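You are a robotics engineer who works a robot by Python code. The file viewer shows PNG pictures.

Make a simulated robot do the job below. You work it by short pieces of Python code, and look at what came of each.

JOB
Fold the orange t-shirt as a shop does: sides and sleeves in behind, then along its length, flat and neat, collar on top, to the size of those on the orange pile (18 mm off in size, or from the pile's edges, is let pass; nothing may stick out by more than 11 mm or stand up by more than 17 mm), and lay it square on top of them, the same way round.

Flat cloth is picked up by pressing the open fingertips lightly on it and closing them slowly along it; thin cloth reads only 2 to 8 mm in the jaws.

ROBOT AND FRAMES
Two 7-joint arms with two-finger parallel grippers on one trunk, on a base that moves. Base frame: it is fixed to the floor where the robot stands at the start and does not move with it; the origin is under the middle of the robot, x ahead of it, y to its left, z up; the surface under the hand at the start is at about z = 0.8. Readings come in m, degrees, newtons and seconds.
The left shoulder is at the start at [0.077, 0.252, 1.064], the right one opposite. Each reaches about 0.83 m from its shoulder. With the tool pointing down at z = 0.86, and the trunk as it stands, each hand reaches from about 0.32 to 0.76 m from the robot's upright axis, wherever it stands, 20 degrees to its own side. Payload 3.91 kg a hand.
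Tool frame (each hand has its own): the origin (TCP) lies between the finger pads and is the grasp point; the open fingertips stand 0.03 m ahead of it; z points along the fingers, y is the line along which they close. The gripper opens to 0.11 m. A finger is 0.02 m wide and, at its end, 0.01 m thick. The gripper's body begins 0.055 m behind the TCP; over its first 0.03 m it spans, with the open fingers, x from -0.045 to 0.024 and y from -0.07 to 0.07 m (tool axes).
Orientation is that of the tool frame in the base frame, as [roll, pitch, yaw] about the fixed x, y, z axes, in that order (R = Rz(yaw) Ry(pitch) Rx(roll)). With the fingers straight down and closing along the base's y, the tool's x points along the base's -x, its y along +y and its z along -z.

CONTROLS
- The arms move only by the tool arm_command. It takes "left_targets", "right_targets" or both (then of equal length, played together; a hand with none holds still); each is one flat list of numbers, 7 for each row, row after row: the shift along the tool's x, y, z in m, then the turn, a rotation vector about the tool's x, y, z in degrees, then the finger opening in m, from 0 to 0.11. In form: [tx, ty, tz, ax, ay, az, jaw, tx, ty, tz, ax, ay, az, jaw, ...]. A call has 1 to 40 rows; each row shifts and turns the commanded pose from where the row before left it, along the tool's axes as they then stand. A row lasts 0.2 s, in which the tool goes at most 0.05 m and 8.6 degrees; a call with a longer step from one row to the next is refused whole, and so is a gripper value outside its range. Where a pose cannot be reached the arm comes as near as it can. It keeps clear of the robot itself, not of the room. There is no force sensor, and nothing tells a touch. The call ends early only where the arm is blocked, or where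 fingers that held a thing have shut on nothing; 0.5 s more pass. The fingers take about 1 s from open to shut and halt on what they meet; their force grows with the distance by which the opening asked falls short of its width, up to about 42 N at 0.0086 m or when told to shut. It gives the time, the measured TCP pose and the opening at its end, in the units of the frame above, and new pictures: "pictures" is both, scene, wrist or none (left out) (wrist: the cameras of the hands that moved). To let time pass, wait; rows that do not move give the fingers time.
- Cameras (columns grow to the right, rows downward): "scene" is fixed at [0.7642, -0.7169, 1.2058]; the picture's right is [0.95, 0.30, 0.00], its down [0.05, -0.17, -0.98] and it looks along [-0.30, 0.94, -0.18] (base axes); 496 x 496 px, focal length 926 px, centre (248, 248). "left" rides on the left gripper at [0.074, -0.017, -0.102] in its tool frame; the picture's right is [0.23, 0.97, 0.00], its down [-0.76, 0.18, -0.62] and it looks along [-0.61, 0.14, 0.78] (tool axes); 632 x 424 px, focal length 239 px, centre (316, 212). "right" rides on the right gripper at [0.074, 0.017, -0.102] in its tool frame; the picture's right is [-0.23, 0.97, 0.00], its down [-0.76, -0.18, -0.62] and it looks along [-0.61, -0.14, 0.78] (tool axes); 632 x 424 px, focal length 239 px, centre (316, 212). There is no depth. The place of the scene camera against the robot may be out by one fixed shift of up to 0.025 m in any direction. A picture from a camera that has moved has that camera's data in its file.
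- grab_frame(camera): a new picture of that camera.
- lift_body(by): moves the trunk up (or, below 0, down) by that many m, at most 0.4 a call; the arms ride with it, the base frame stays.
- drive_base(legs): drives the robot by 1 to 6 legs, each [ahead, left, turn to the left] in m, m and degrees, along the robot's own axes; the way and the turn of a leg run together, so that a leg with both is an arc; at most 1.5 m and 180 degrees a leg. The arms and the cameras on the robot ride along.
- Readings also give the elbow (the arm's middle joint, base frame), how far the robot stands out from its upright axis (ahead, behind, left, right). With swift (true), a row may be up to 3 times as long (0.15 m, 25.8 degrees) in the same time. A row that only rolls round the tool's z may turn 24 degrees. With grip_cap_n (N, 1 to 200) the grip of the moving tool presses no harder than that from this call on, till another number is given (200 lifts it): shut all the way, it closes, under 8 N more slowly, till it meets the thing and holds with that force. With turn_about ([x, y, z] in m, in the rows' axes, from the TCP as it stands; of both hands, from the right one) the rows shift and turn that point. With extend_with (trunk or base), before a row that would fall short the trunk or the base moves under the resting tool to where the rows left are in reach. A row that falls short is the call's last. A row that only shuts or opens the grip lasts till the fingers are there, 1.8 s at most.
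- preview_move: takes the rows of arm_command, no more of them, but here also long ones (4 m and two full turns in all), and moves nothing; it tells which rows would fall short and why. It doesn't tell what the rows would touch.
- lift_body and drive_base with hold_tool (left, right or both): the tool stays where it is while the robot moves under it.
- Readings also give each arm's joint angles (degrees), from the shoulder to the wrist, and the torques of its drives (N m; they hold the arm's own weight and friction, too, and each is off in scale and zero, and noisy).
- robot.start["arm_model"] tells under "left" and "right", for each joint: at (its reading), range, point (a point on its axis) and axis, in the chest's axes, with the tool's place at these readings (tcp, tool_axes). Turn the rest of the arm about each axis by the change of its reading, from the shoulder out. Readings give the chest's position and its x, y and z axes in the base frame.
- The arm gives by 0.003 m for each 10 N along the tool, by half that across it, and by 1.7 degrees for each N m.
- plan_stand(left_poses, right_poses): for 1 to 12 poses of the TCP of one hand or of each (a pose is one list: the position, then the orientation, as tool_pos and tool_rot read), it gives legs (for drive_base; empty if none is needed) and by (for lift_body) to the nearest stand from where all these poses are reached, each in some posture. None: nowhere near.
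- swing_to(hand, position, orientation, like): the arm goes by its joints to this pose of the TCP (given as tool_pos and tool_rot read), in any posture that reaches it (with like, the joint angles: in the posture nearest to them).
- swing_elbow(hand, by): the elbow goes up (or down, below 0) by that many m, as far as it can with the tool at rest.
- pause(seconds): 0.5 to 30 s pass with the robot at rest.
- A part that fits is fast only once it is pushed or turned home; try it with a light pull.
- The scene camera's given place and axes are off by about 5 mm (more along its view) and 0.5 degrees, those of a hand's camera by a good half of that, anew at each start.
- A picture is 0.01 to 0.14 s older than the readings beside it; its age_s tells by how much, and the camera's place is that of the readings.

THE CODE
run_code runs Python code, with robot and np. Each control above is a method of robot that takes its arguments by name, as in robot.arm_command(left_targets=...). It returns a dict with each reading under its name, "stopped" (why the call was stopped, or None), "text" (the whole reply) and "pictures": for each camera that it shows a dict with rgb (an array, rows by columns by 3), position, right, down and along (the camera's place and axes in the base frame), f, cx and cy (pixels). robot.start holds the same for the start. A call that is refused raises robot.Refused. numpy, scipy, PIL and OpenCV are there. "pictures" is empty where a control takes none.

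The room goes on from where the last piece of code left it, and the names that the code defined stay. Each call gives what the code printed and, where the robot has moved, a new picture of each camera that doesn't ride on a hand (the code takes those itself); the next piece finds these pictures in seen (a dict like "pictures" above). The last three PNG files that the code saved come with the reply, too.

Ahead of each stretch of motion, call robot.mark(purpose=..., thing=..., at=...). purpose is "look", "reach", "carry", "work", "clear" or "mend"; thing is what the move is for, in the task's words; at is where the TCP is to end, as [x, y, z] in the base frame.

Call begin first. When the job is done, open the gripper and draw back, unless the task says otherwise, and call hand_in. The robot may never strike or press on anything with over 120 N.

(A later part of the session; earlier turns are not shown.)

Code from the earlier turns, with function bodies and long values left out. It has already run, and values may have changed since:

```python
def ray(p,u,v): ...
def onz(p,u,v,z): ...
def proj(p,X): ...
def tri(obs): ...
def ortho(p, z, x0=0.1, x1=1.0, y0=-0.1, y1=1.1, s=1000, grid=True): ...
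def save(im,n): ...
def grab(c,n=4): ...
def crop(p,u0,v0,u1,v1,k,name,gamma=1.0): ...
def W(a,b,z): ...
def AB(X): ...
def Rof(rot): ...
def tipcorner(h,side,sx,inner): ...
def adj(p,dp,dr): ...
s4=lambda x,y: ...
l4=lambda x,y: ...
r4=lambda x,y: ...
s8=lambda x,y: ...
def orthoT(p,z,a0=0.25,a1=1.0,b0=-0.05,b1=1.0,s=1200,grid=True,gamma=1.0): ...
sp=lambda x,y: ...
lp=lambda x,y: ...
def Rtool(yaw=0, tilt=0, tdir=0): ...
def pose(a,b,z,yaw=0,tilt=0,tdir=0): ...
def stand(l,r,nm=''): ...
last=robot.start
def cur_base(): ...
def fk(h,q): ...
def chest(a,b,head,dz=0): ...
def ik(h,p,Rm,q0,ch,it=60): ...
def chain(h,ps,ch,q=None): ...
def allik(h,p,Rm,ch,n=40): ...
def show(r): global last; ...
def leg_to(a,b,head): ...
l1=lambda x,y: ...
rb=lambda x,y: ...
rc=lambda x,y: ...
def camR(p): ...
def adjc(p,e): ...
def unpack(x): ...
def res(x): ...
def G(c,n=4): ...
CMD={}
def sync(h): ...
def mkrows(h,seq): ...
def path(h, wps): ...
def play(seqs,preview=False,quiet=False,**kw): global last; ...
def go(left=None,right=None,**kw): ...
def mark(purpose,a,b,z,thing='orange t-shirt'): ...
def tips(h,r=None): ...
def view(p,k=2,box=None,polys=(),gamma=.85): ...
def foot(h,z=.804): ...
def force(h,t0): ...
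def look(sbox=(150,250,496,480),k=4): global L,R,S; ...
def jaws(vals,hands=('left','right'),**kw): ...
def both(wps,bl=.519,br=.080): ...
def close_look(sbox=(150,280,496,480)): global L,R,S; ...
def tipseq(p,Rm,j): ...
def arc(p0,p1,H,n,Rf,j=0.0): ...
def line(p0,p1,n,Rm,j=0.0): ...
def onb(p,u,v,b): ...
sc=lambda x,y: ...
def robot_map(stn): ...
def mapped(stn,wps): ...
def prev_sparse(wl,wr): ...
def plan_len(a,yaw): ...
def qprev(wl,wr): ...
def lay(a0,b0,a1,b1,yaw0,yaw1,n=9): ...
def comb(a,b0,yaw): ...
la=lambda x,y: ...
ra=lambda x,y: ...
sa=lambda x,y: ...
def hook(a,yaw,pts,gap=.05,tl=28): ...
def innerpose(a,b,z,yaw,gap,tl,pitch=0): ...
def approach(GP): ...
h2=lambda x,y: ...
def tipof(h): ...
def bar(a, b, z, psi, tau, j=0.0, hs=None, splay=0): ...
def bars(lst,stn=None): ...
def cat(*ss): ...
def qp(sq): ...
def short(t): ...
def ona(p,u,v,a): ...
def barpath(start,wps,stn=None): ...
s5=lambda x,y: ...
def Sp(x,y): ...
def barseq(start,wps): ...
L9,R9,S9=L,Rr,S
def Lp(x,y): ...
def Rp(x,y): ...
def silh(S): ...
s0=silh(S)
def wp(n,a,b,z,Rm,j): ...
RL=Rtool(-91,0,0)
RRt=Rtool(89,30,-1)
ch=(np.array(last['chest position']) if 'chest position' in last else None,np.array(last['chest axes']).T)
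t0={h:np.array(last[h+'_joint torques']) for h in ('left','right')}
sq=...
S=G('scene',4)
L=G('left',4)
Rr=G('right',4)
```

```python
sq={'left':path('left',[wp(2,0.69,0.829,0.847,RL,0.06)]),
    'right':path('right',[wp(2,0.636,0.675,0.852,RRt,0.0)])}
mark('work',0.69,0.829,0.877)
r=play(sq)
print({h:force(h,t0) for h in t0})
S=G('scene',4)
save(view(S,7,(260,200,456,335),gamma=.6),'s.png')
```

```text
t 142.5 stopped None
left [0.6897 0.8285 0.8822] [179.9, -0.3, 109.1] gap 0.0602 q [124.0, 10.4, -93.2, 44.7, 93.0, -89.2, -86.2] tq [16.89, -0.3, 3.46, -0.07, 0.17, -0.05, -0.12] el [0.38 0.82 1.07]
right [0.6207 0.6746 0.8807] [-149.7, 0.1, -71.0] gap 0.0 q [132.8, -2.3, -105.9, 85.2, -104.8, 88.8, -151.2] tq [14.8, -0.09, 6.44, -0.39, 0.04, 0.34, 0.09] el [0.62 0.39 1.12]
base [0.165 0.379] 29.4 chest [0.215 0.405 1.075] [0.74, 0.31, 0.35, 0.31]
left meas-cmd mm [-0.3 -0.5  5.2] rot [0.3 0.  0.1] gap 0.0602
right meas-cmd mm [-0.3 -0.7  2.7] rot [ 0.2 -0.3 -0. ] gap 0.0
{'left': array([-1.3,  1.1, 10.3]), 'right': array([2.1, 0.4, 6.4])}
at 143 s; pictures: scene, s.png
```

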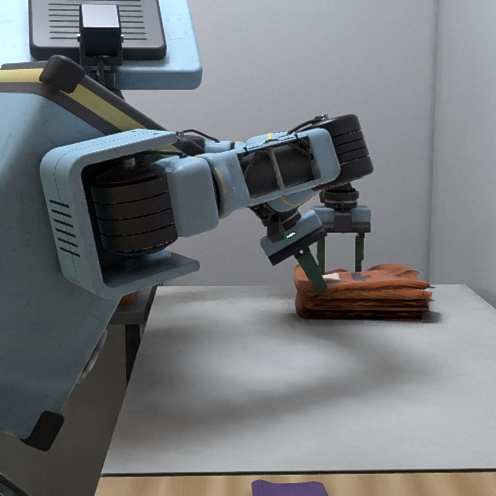

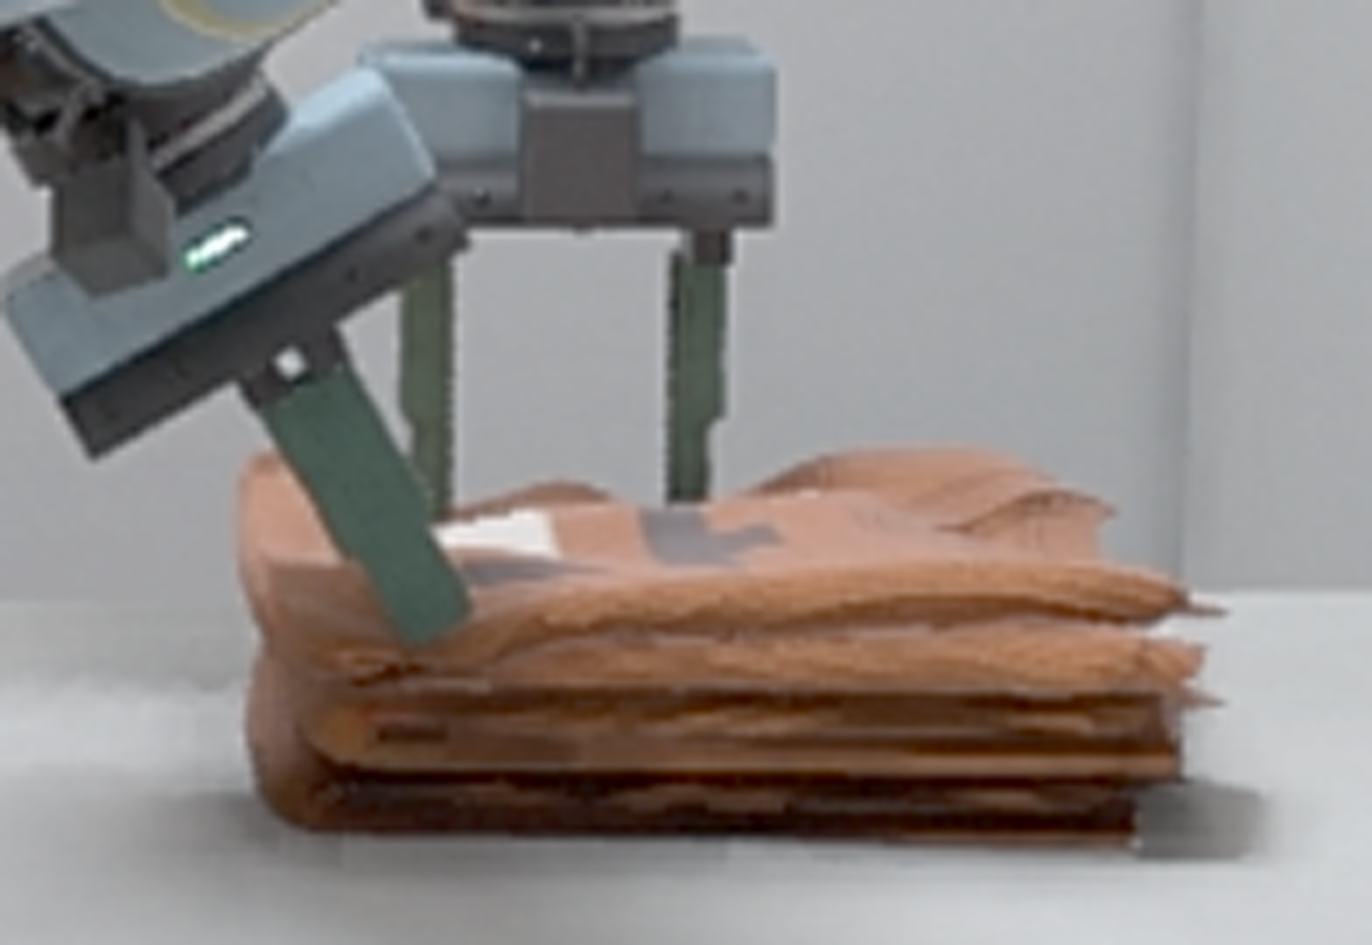

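```python
RP=Rtool(0,10,90)
sq={'left':path('left',[wp(4,0.69,0.829,0.905,RL,0.06)]),
    'right':path('right',[wp(3,0.636,0.675,0.90,RRt,0.0),wp(12,0.812,0.618,0.885,RP,0.0)])}
sq['left']+= [sq['left'][-1]]*(len(sq['right'])-len(sq['left']))
print(qp(sq)); print(min(AB(p+0.03*Q[:,2])[2] for p,Q,j in sq['right'][3:]))
mark('reach',0.812,0.613,0.915)
r=play(sq)
S=G('scene',6); L=G('left',4); Rr=G('right',4)
save(view(S,7,(260,200,456,335),gamma=.6),'s.png')
save(view(L,2,None,gamma=.7),'l.png'); save(view(Rr,2,None,gamma=.7),'r.png')
s1=silh(S);print(np.c_[s0,s1[:,1]].round(4).T)
```

```text
every row is in reach
0.885
t 146.1 stopped None
left [0.6892 0.8283 0.9349] [-179.9, -0.2, 109.0] gap 0.0602 q [128.1, 9.6, -90.5, 42.9, 93.5, -94.7, -87.1] tq [22.62, 0.64, 5.15, 0.06, -0.01, 0.0, -0.05] el [0.38 0.82 1.1 ]
right [0.8119 0.6123 0.9151] [170.2, -0.2, -160.0] gap 0.0 q [125.0, 14.7, -88.2, 52.8, -85.4, 84.7, -112.3] tq [22.13, -0.29, 6.6, 0.67, -0.09, 0.09, 0.11] el [0.67 0.31 1.08]
base [0.165 0.379] 29.4 chest [0.216 0.405 1.075] [0.74, 0.31, 0.34, 0.38]
left meas-cmd mm [-0.8 -0.7 -0.1] rot [0.2 0.2 0. ] gap 0.0602
right meas-cmd mm [-0.1 -0.4  0.6] rot [-0.3  0.1  0. ] gap 0.0
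[[0.6028 0.6145 0.6262 0.6379 0.6496 0.6613 0.673  0.6848 0.6965 0.7082
  0.72   0.7317 0.7435 0.7552 0.767  0.7788 0.7906 0.8024 0.8143 0.8263
  0.8383]
 [0.8751 0.8766 0.8766 0.8767 0.8777 0.88   0.88   0.8802 0.8801 0.8797
  0.8796 0.88   0.8802 0.88   0.8796 0.878  0.8761 0.8742 0.8713 0.8639
  0.8567]
 [0.8746 0.8759 0.8759 0.874  0.8728 0.8733 0.8743 0.875  0.874  0.8719
  0.8719 0.8725 0.8743 0.8752 0.8762 0.8756 0.875  0.8737 0.8709 0.8642
  0.8575]]
at 146 s; pictures: scene, s.png, l.png, r.png
```

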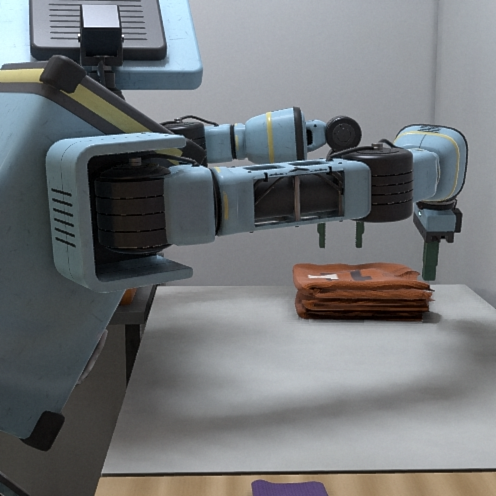

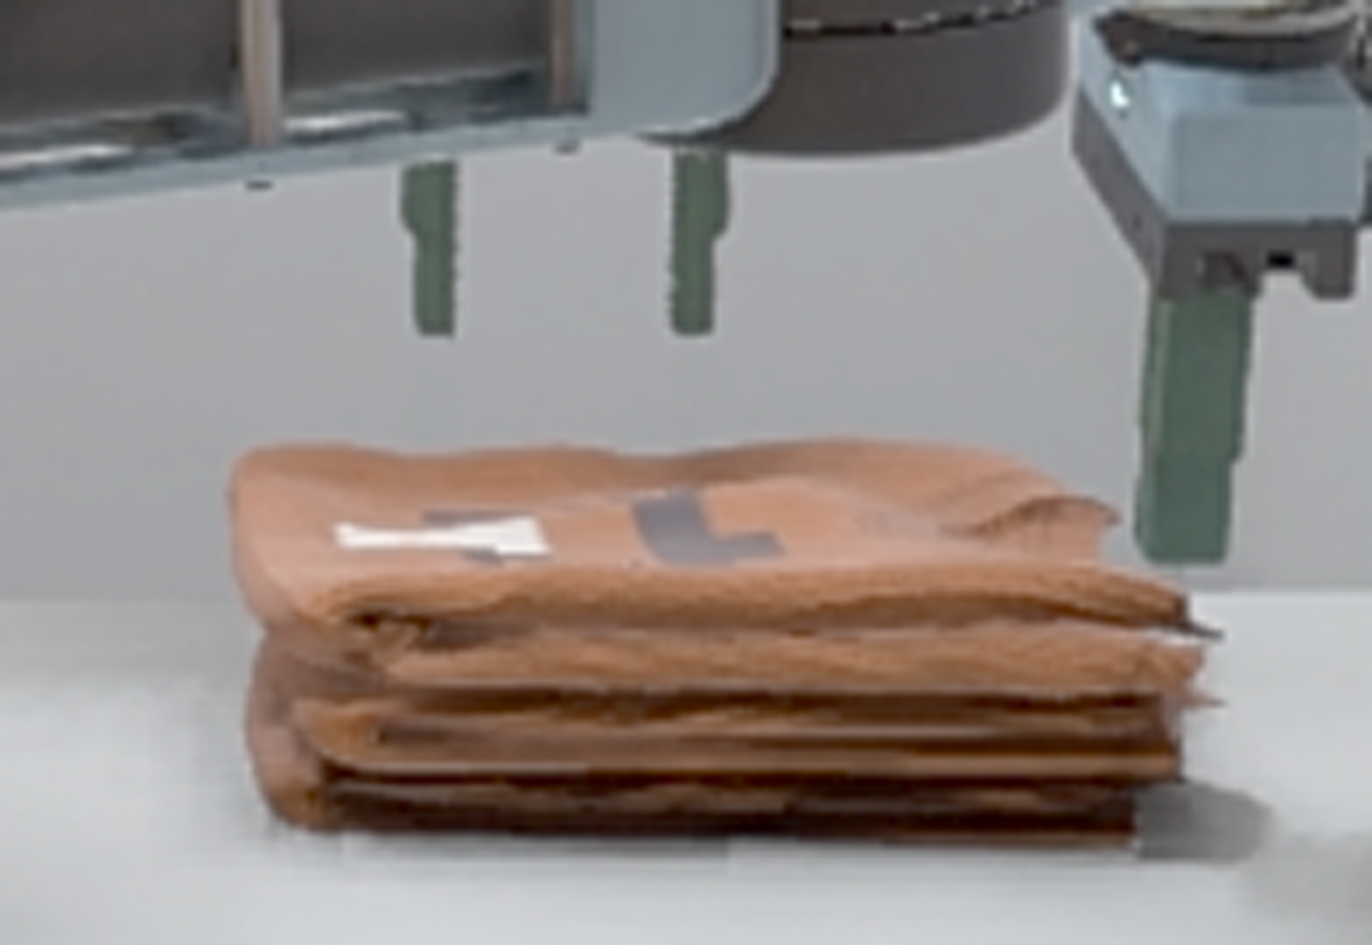

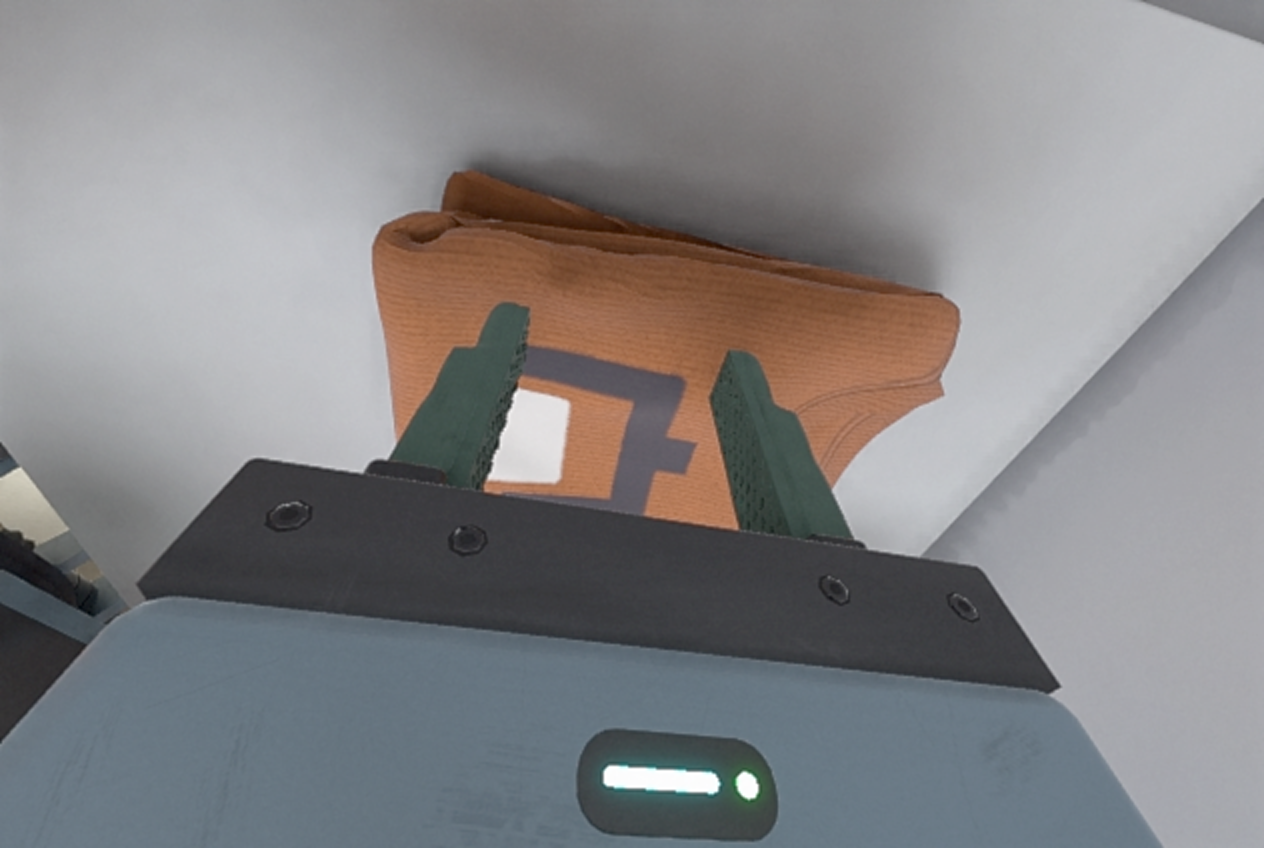

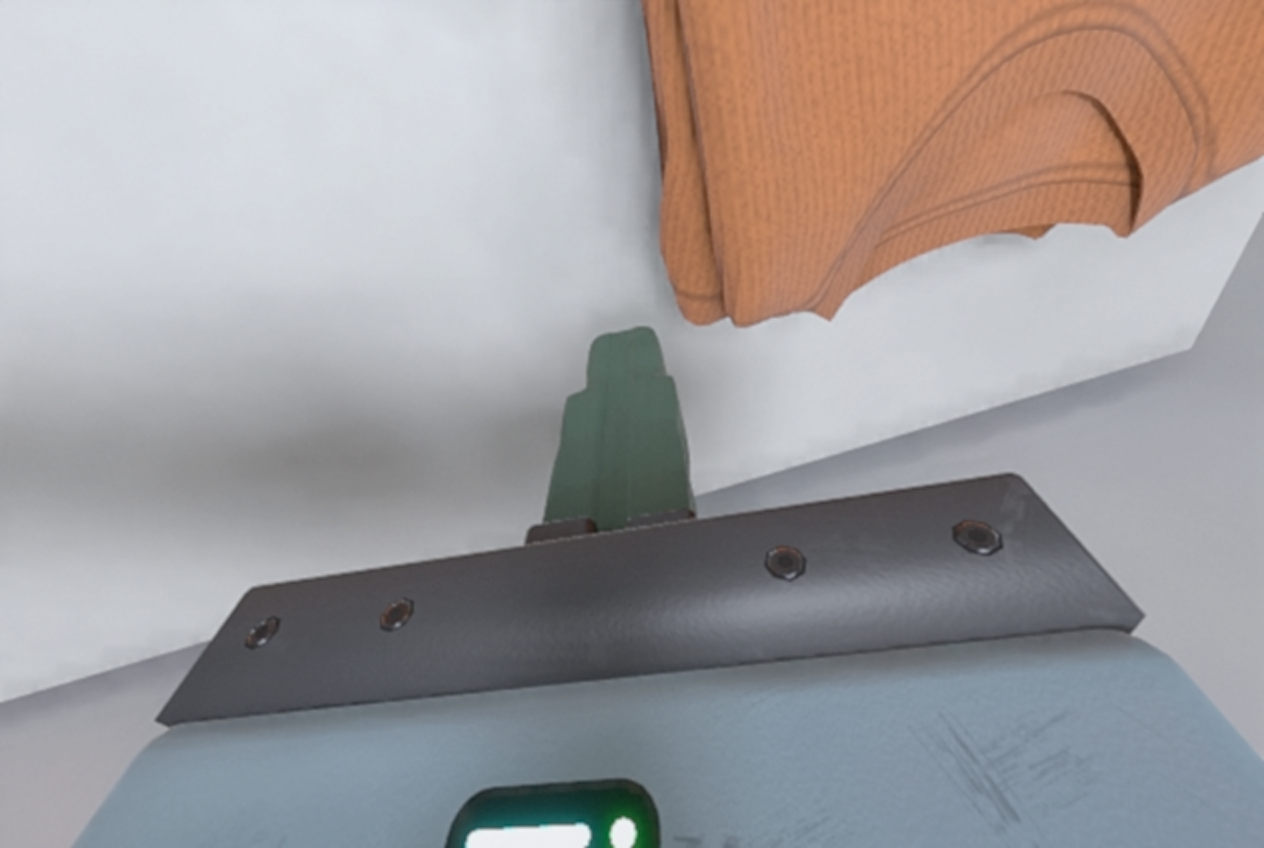

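```python
R11,L11=Rr,L
print(AB(Rr['position']))
ims=[orthoT(Rr,z,0.70,0.87,0.61,0.87,2800,gamma=.8) for z in (0.848,0.864)]
save(np.hstack(ims),'o.png')
ims=[orthoT(L,z,0.58,0.87,0.72,0.88,3400,gamma=.7) for z in (0.846,0.866)]
save(np.hstack(ims),'o2.png')
save(view(Rr,5,(300,0,600,180),gamma=.8),'r.png')
```

```text
[0.73863971 0.61230674 1.01634046]
at 146 s; pictures: o.png, o2.png, r.png
```

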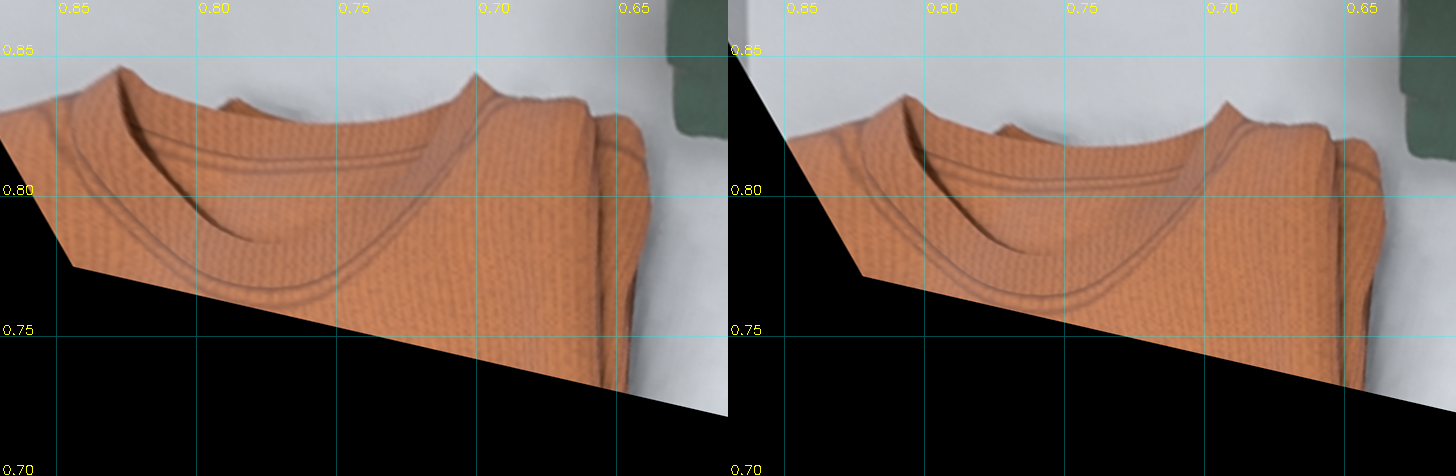

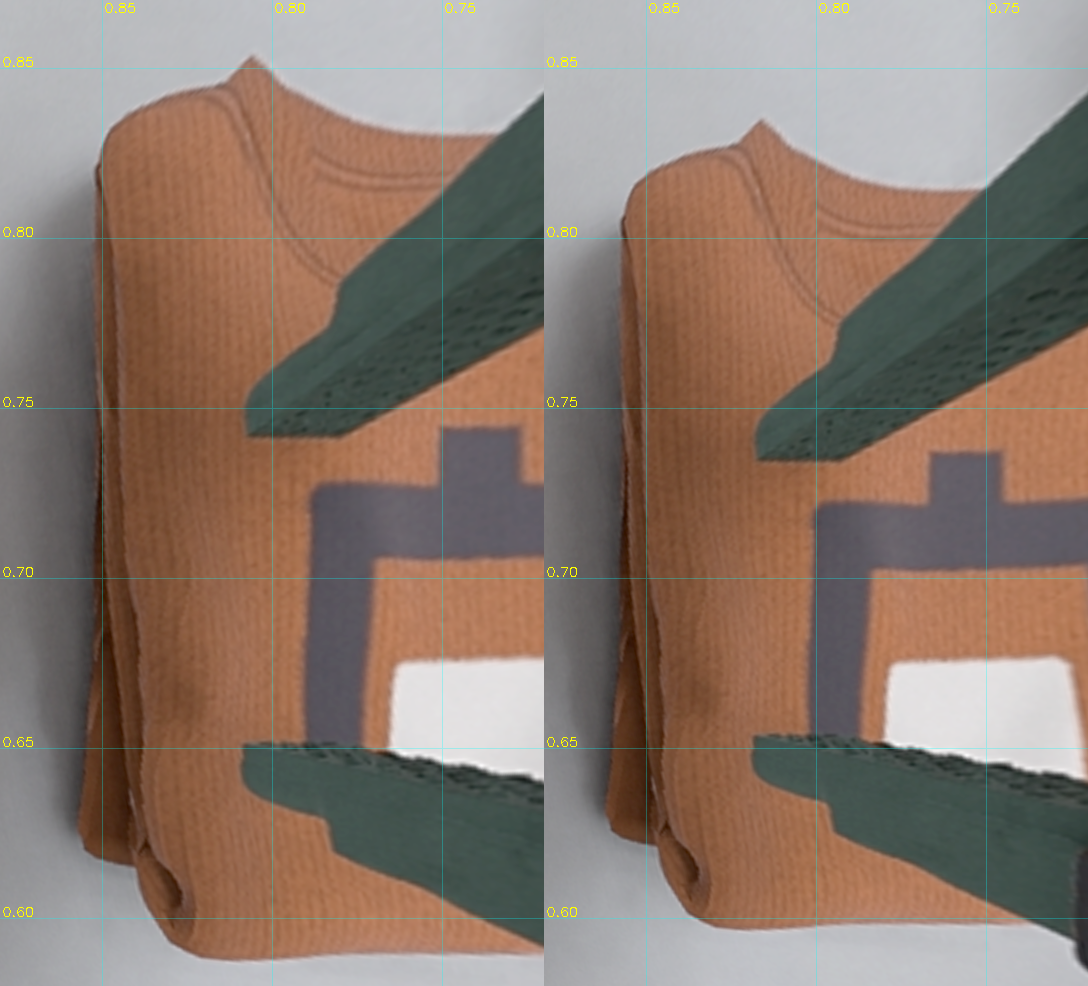

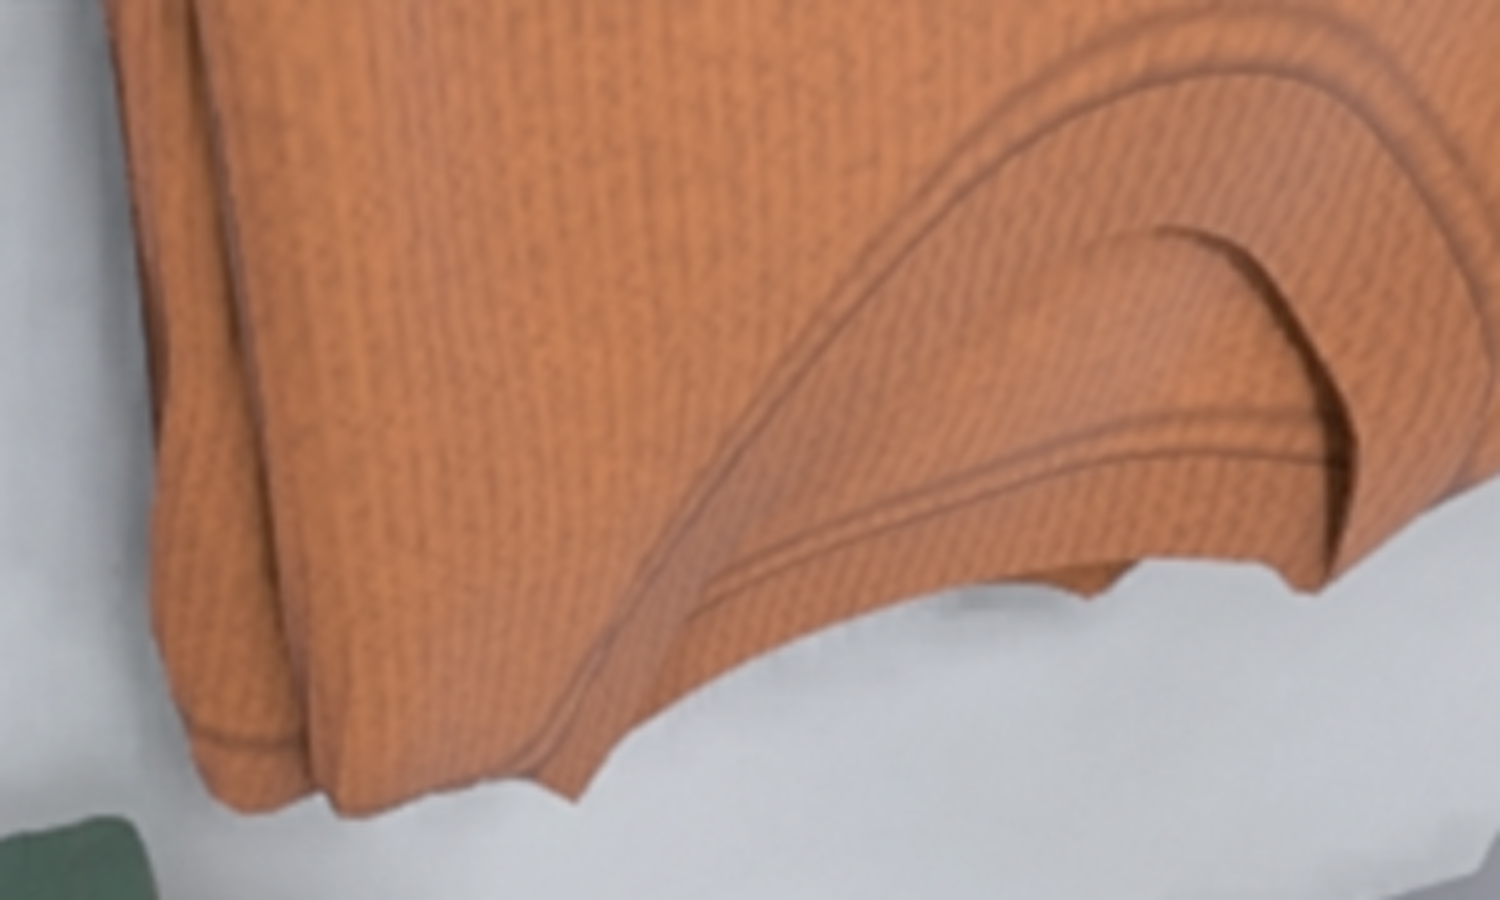

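```python
print('tip by scene',onb(S,*Sp(1182,560),0.609).round(4), AB(tipof('right')).round(4))
sq={'left':path('left',[wp(3,0.712,0.831,0.89,RL,0.11),wp(3,0.712,0.831,0.856,RL,0.11),wp(1,0.712,0.831,0.849,RL,0.11)]),
    'right':path('right',[wp(7,0.804,0.620,0.841,RP,0.0)])}
c=CMD['right'];CMD['right']=list(sq['right'][-1]);sq['right']+=path('right',[wp(5,0.804,0.646,0.841,RP,0.0)]);CMD['right']=c
sq['left']+= [sq['left'][-1]]*(len(sq['right'])-len(sq['left']))
print(qp(sq))
```

```text
tip by scene [0.8133 0.609  0.8863] [0.9744 0.303  0.885 ]
every row is in reach
at 146 s; pictures: scene
```

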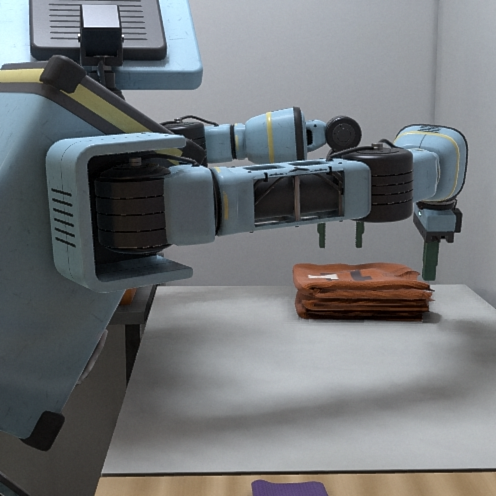

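```python
sq={'left':path('left',[wp(3,0.712,0.831,0.89,RL,0.11),wp(3,0.712,0.831,0.856,RL,0.11),wp(1,0.712,0.831,0.849,RL,0.11)]),
    'right':path('right',[wp(7,0.804,0.620,0.8395,RP,0.0)])}
c=CMD['right'];CMD['right']=list(sq['right'][-1]);sq['right']+=path('right',[wp(5,0.804,0.646,0.8395,RP,0.0)]);CMD['right']=c
sq['left']+= [sq['left'][-1]]*(len(sq['right'])-len(sq['left']))
t0={h:np.array(last[h+'_joint torques']) for h in ('left','right')}
mark('work',0.804,0.641,0.869)
r=play(sq)
print({h:force(h,t0) for h in t0})
S=G('scene',6); L=G('left',4); Rr=G('right',4)
save(view(S,7,(260,200,456,335),gamma=.6),'s.png')
save(view(L,2,None,gamma=.7),'l.png'); save(view(Rr,2,None,gamma=.7),'r.png')
```

```text
t 148.8 stopped None
left [0.7112 0.831  0.8823] [-180.0, -0.2, 109.2] gap 0.1098 q [122.9, 1.4, -90.3, 26.6, 90.4, -90.6, -95.1] tq [19.45, -0.33, 2.75, 0.59, 0.21, 0.03, -0.13] el [0.41 0.78 1.07]
right [0.8037 0.64   0.8702] [170.3, -0.1, -159.9] gap 0.0 q [121.1, 9.3, -89.1, 46.7, -87.3, 80.9, -113.4] tq [21.2, -1.22, 6.12, 0.67, 0.02, 0.04, 0.02] el [0.66 0.34 1.06]
base [0.165 0.379] 29.4 chest [0.216 0.405 1.075] [0.77, 0.31, 0.31, 0.35]
left meas-cmd mm [-0.8 -0.   3.3] rot [0.2 0.1 0.2] gap 0.1098
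right meas-cmd mm [-0.3 -0.8  1.2] rot [-0.3 -0.   0.1] gap 0.0
{'left': array([0.1, 0.9, 5.5]), 'right': array([ 0.1, -1.5,  1.9])}
at 149 s; pictures: scene, s.png, l.png, r.png
```

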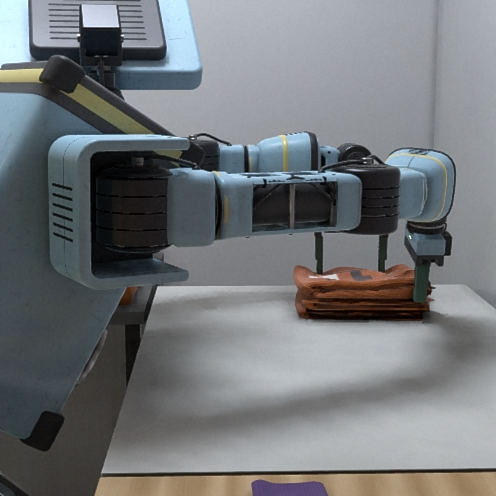

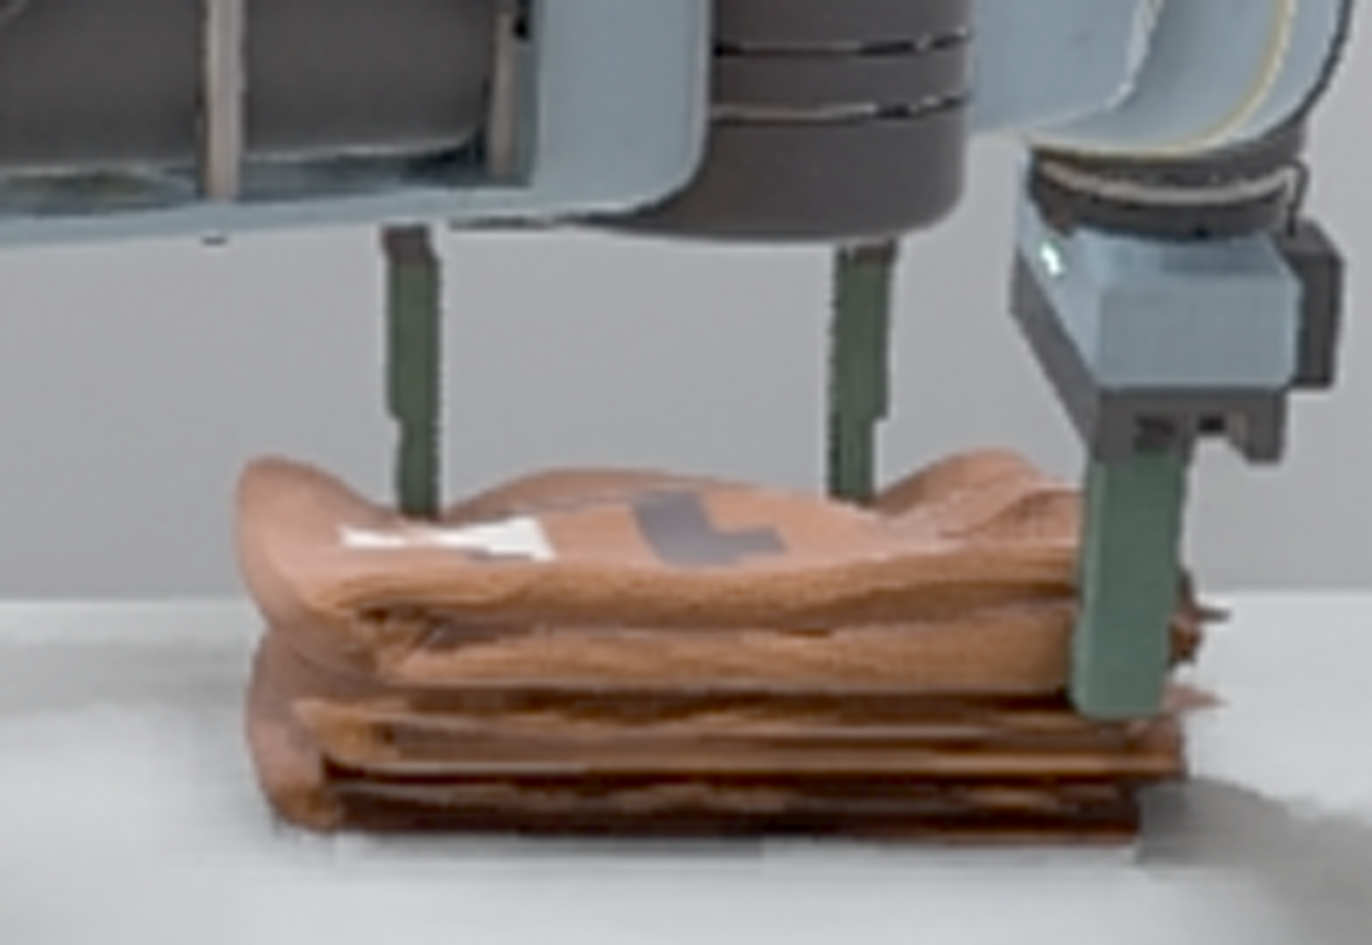

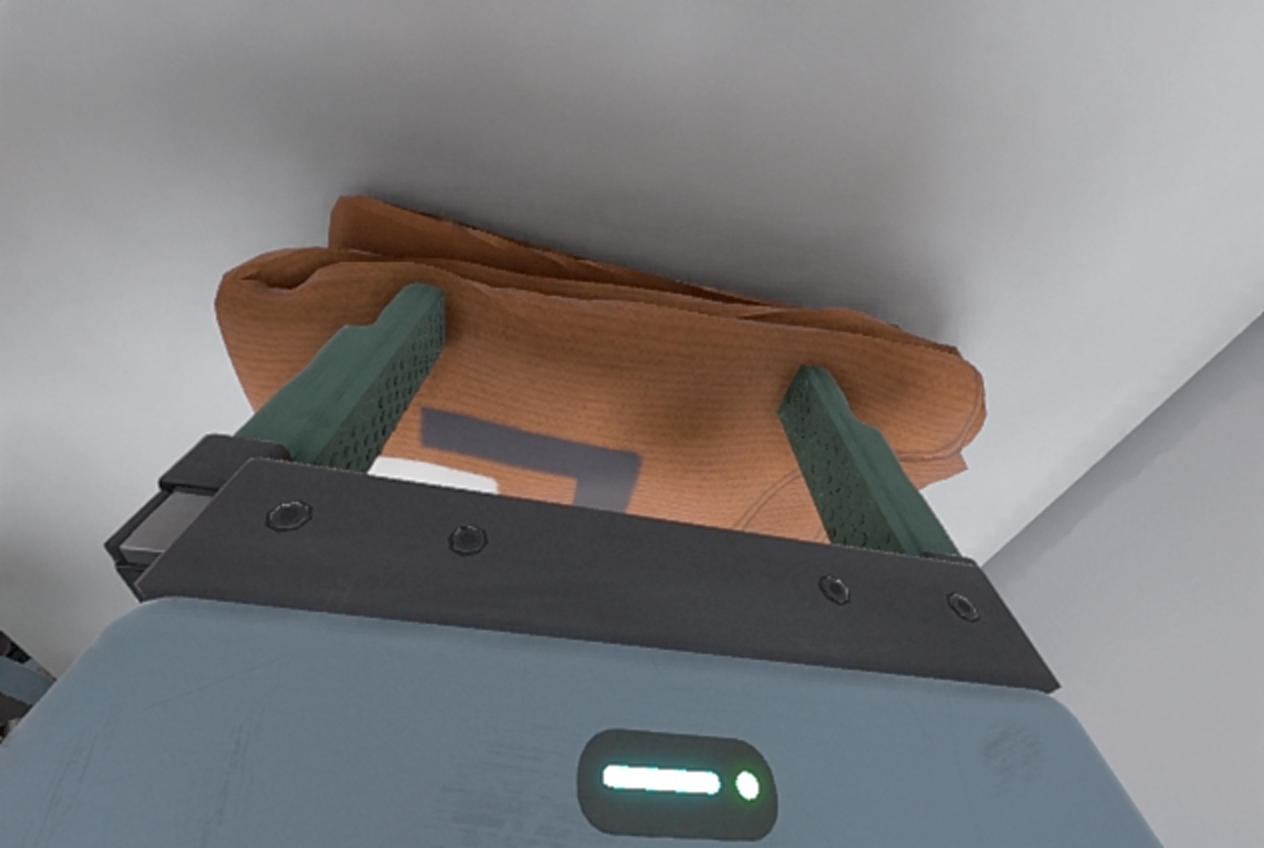

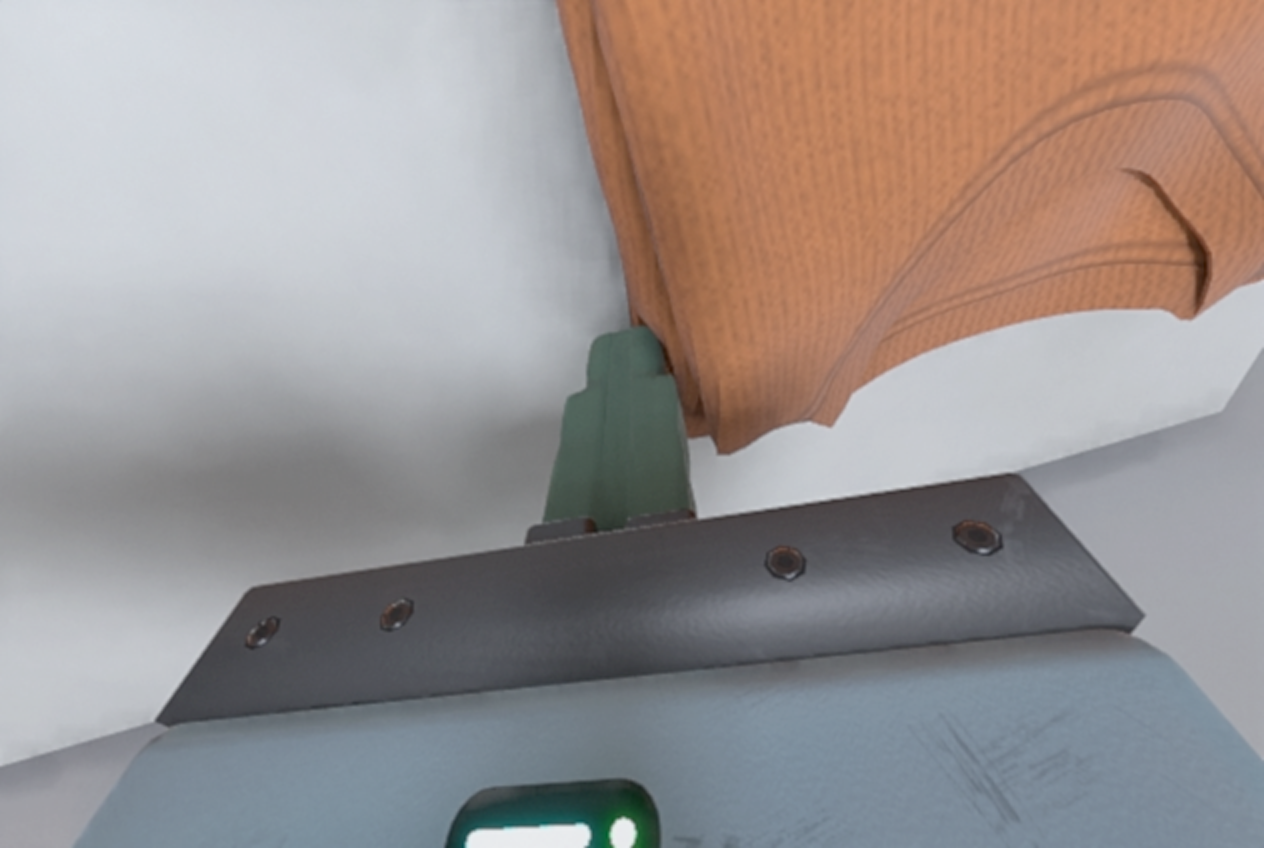

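```python
sq={'left':path('left',[wp(4,0.712,0.831,0.89,RL,0.11),wp(4,0.655,0.826,0.893,RL,0.06)]),
    'right':path('right',[wp(3,0.804,0.626,0.843,RP,0.0),wp(5,0.785,0.628,0.892,RP,0.0)])}
print(qp(sq))
mark('clear',0.785,0.623,0.921)
r=play(sq)
S=G('scene',6); L=G('left',4); Rr=G('right',4)
save(np.vstack([view(S9,7,(260,240,456,335),gamma=.6),view(S,7,(260,240,456,335),gamma=.6)]),'s.png')
ims=[orthoT(Rr,z,0.68,0.87,0.61,0.87,2800,gamma=.8) for z in (0.848,0.864)]
save(np.hstack(ims),'o.png'); save(view(L,2,None,gamma=.7),'l.png')
s2=silh(S);print(np.c_[s0,s1[:,1],s2[:,1]].round(4).T)
```

```text
every row is in reach
t 151.0 stopped None
left [0.6553 0.826  0.922 ] [-180.0, 0.1, 109.1] gap 0.0595 q [128.0, 18.9, -92.2, 60.5, 95.0, -92.5, -78.9] tq [22.27, 1.12, 6.88, 0.11, 0.14, -0.14, -0.02] el [0.35 0.86 1.1 ]
right [0.7856 0.6226 0.9208] [170.1, 0.0, -160.0] gap 0.0 q [126.2, 15.3, -89.3, 59.2, -84.7, 84.0, -106.6] tq [21.09, -0.95, 7.85, -0.18, 0.03, 0.27, 0.03] el [0.67 0.3  1.09]
base [0.165 0.379] 29.4 chest [0.217 0.405 1.075] [0.71, 0.31, 0.4, 0.38]
left meas-cmd mm [ 0.3 -0.  -1. ] rot [-0.1 -0.   0.1] gap 0.0595
right meas-cmd mm [ 0.6 -0.2 -0.7] rot [-0.1 -0.   0. ] gap 0.0
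[[0.6028 0.6145 0.6262 0.6379 0.6496 0.6613 0.673  0.6848 0.6965 0.7082
  0.72   0.7317 0.7435 0.7552 0.767  0.7788 0.7906 0.8024 0.8143 0.8263
  0.8383]
 [0.8751 0.8766 0.8766 0.8767 0.8777 0.88   0.88   0.8802 0.8801 0.8797
  0.8796 0.88   0.8802 0.88   0.8796 0.878  0.8761 0.8742 0.8713 0.8639
  0.8567]
 [0.8746 0.8759 0.8759 0.874  0.8728 0.8733 0.8743 0.875  0.874  0.8719
  0.8719 0.8725 0.8743 0.8752 0.8762 0.8756 0.875  0.8737 0.8709 0.8642
  0.8575]
 [0.8741 0.8748 0.8734 0.872  0.8714 0.8724 0.8733 0.874  0.8736 0.8734
  0.8729 0.8732 0.8739 0.8737 0.8738 0.8742 0.8751 0.8752 0.8723 0.8508
  0.8498]]
at 151 s; pictures: scene, s.png, o.png, l.png
```

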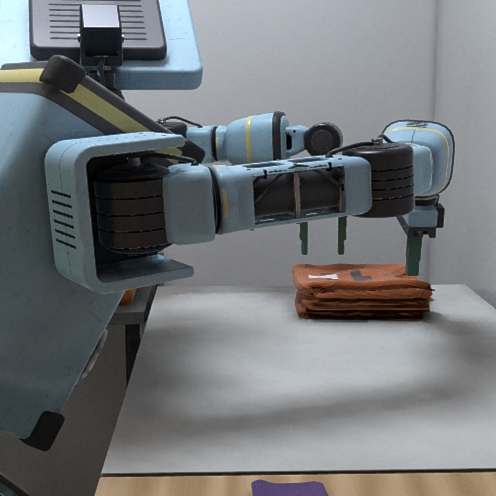

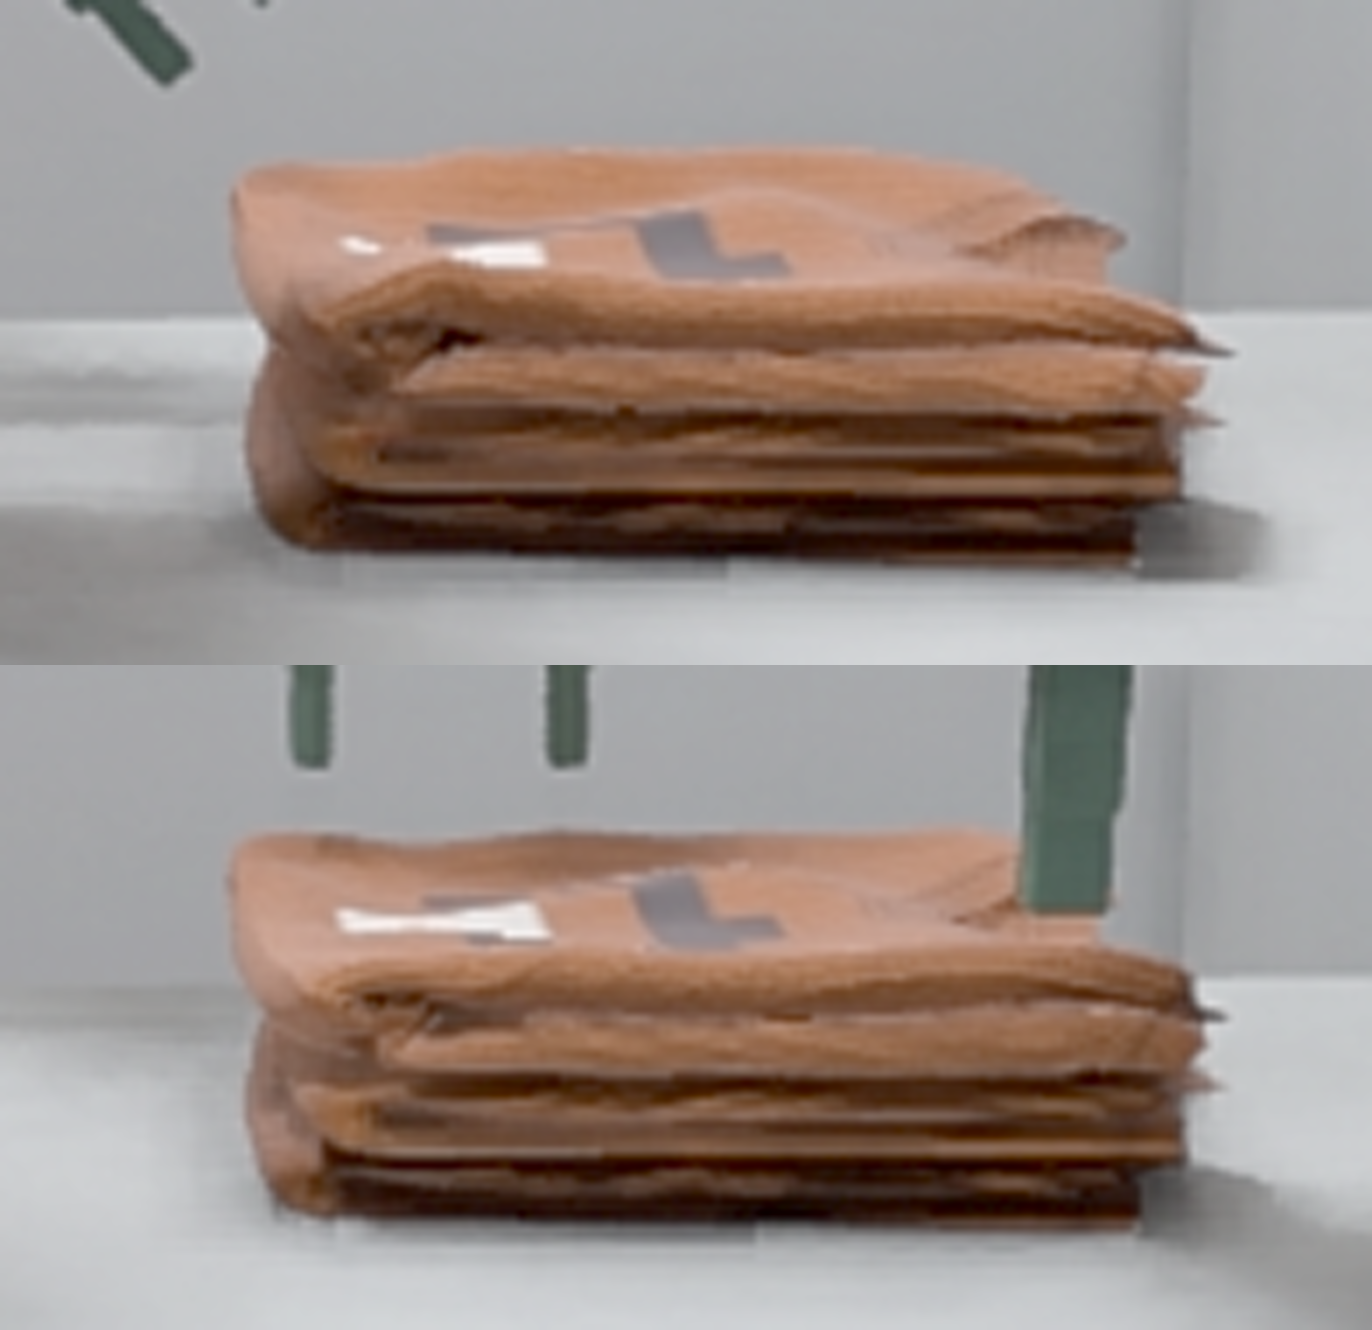

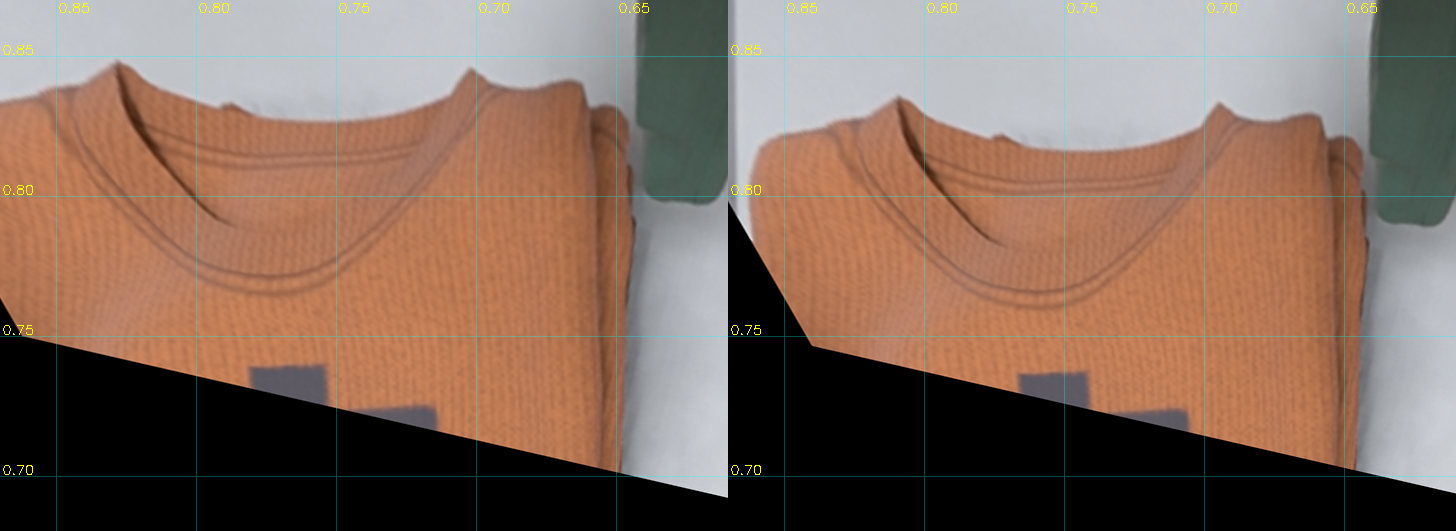

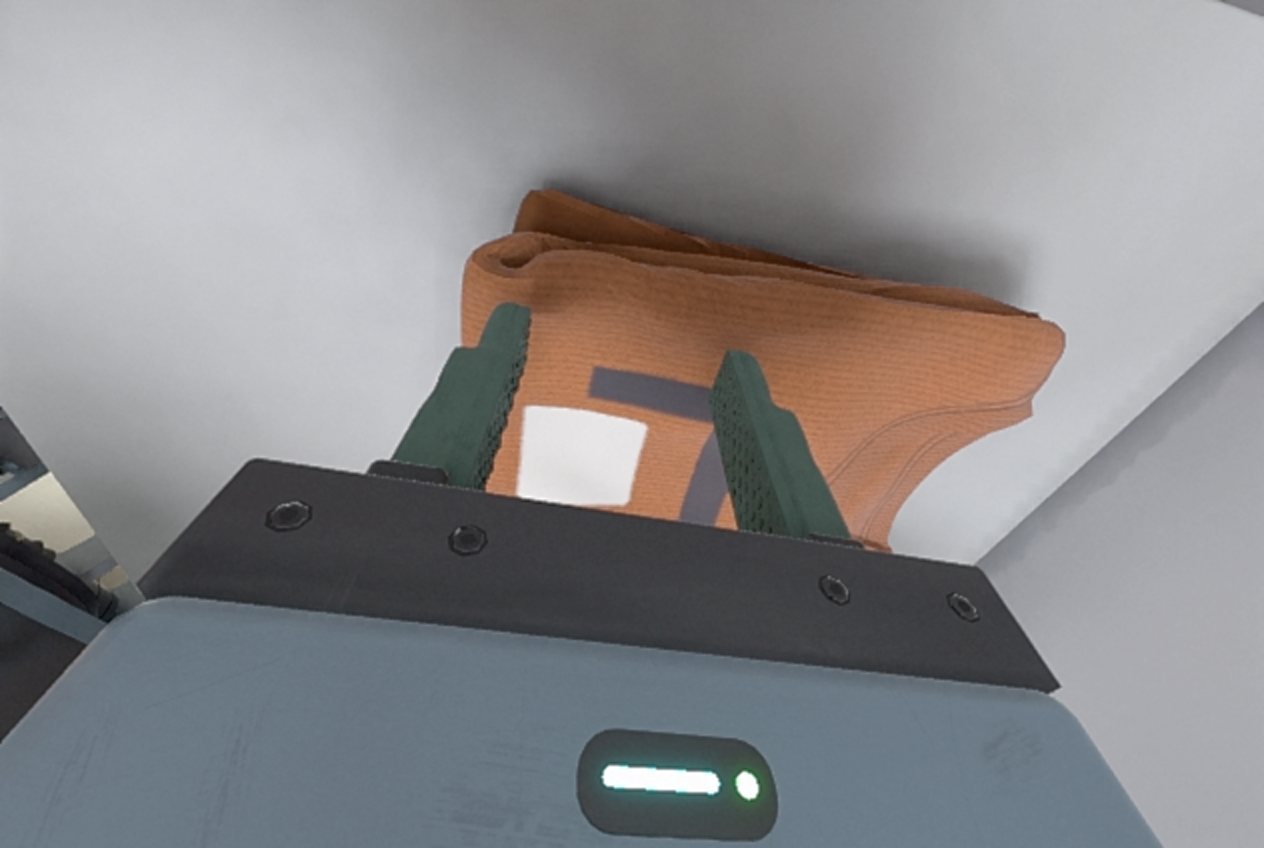

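```python
RU=Rtool(0,3,90)
sq={'left':path('left',[wp(3,0.655,0.827,0.888,RL,0.06),wp(3,0.655,0.827,0.857,RL,0.06),wp(2,0.655,0.827,0.849,RL,0.06),wp(1,0.655,0.827,0.849,RL,0.06),wp(4,0.655,0.827,0.89,RL,0.06)]),
    'right':path('right',[wp(3,0.793,0.672,0.888,RU,0.0),wp(3,0.793,0.668,0.860,RU,0.0),wp(2,0.793,0.667,0.846,RU,0.0),wp(1,0.793,0.667,0.846,RU,0.0),wp(4,0.793,0.666,0.89,RU,0.0)])}
print(qp(sq))
mark('work',0.793,0.666,0.92)
r=play(sq)
S=G('scene',6); L=G('left',4); Rr=G('right',4)
save(view(S,7,(260,200,456,335),gamma=.6),'s.png')
print(AB(Rr['position']))
ims=[orthoT(Rr,z,0.68,0.87,0.61,0.87,2800,gamma=.8) for z in (0.848,0.864)]
save(np.hstack(ims),'o.png'); save(view(L,2,None,gamma=.7),'l.png')
s3=silh(S);print(np.c_[s0[:,0],s2[:,1],s3[:,1]].round(4).T)
```

```text
every row is in reach
t 154.1 stopped None
left [0.6544 0.827  0.9197] [-180.0, 0.1, 109.0] gap 0.0595 q [126.9, 19.2, -90.5, 60.7, 93.5, -93.2, -78.9] tq [21.98, -0.03, 6.6, -0.09, 0.03, -0.06, -0.07] el [0.35 0.86 1.09]
right [0.7936 0.6638 0.9199] [177.0, 0.1, -160.0] gap 0.0 q [126.7, -4.0, -91.1, 26.7, -85.3, 90.7, -119.6] tq [22.06, -0.84, 4.13, -0.1, -0.05, 0.28, 0.03] el [0.61 0.4  1.09]
base [0.165 0.379] 29.4 chest [0.216 0.405 1.075] [0.74, 0.31, 0.4, 0.31]
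left meas-cmd mm [-0.6  0.  -0.3] rot [-0.1 -0.  -0. ] gap 0.0595
right meas-cmd mm [ 0.6 -0.6 -0.1] rot [ 0.  -0.1  0. ] gap 0.0
[0.71954416 0.67555431 1.0202257 ]
[[0.6028 0.6145 0.6262 0.6379 0.6496 0.6613 0.673  0.6848 0.6965 0.7082
  0.72   0.7317 0.7435 0.7552 0.767  0.7788 0.7906 0.8024 0.8143 0.8263
  0.8383]
 [0.8741 0.8748 0.8734 0.872  0.8714 0.8724 0.8733 0.874  0.8736 0.8734
  0.8729 0.8732 0.8739 0.8737 0.8738 0.8742 0.8751 0.8752 0.8723 0.8508
  0.8498]
 [0.8689 0.8691 0.8703 0.8719 0.873  0.874  0.8725 0.8707 0.8704 0.8708
  0.8716 0.8726 0.8738 0.874  0.8745 0.875  0.8754 0.8753 0.8728 0.8576
  0.8584]]
at 154 s; pictures: scene, s.png, o.png, l.png
```

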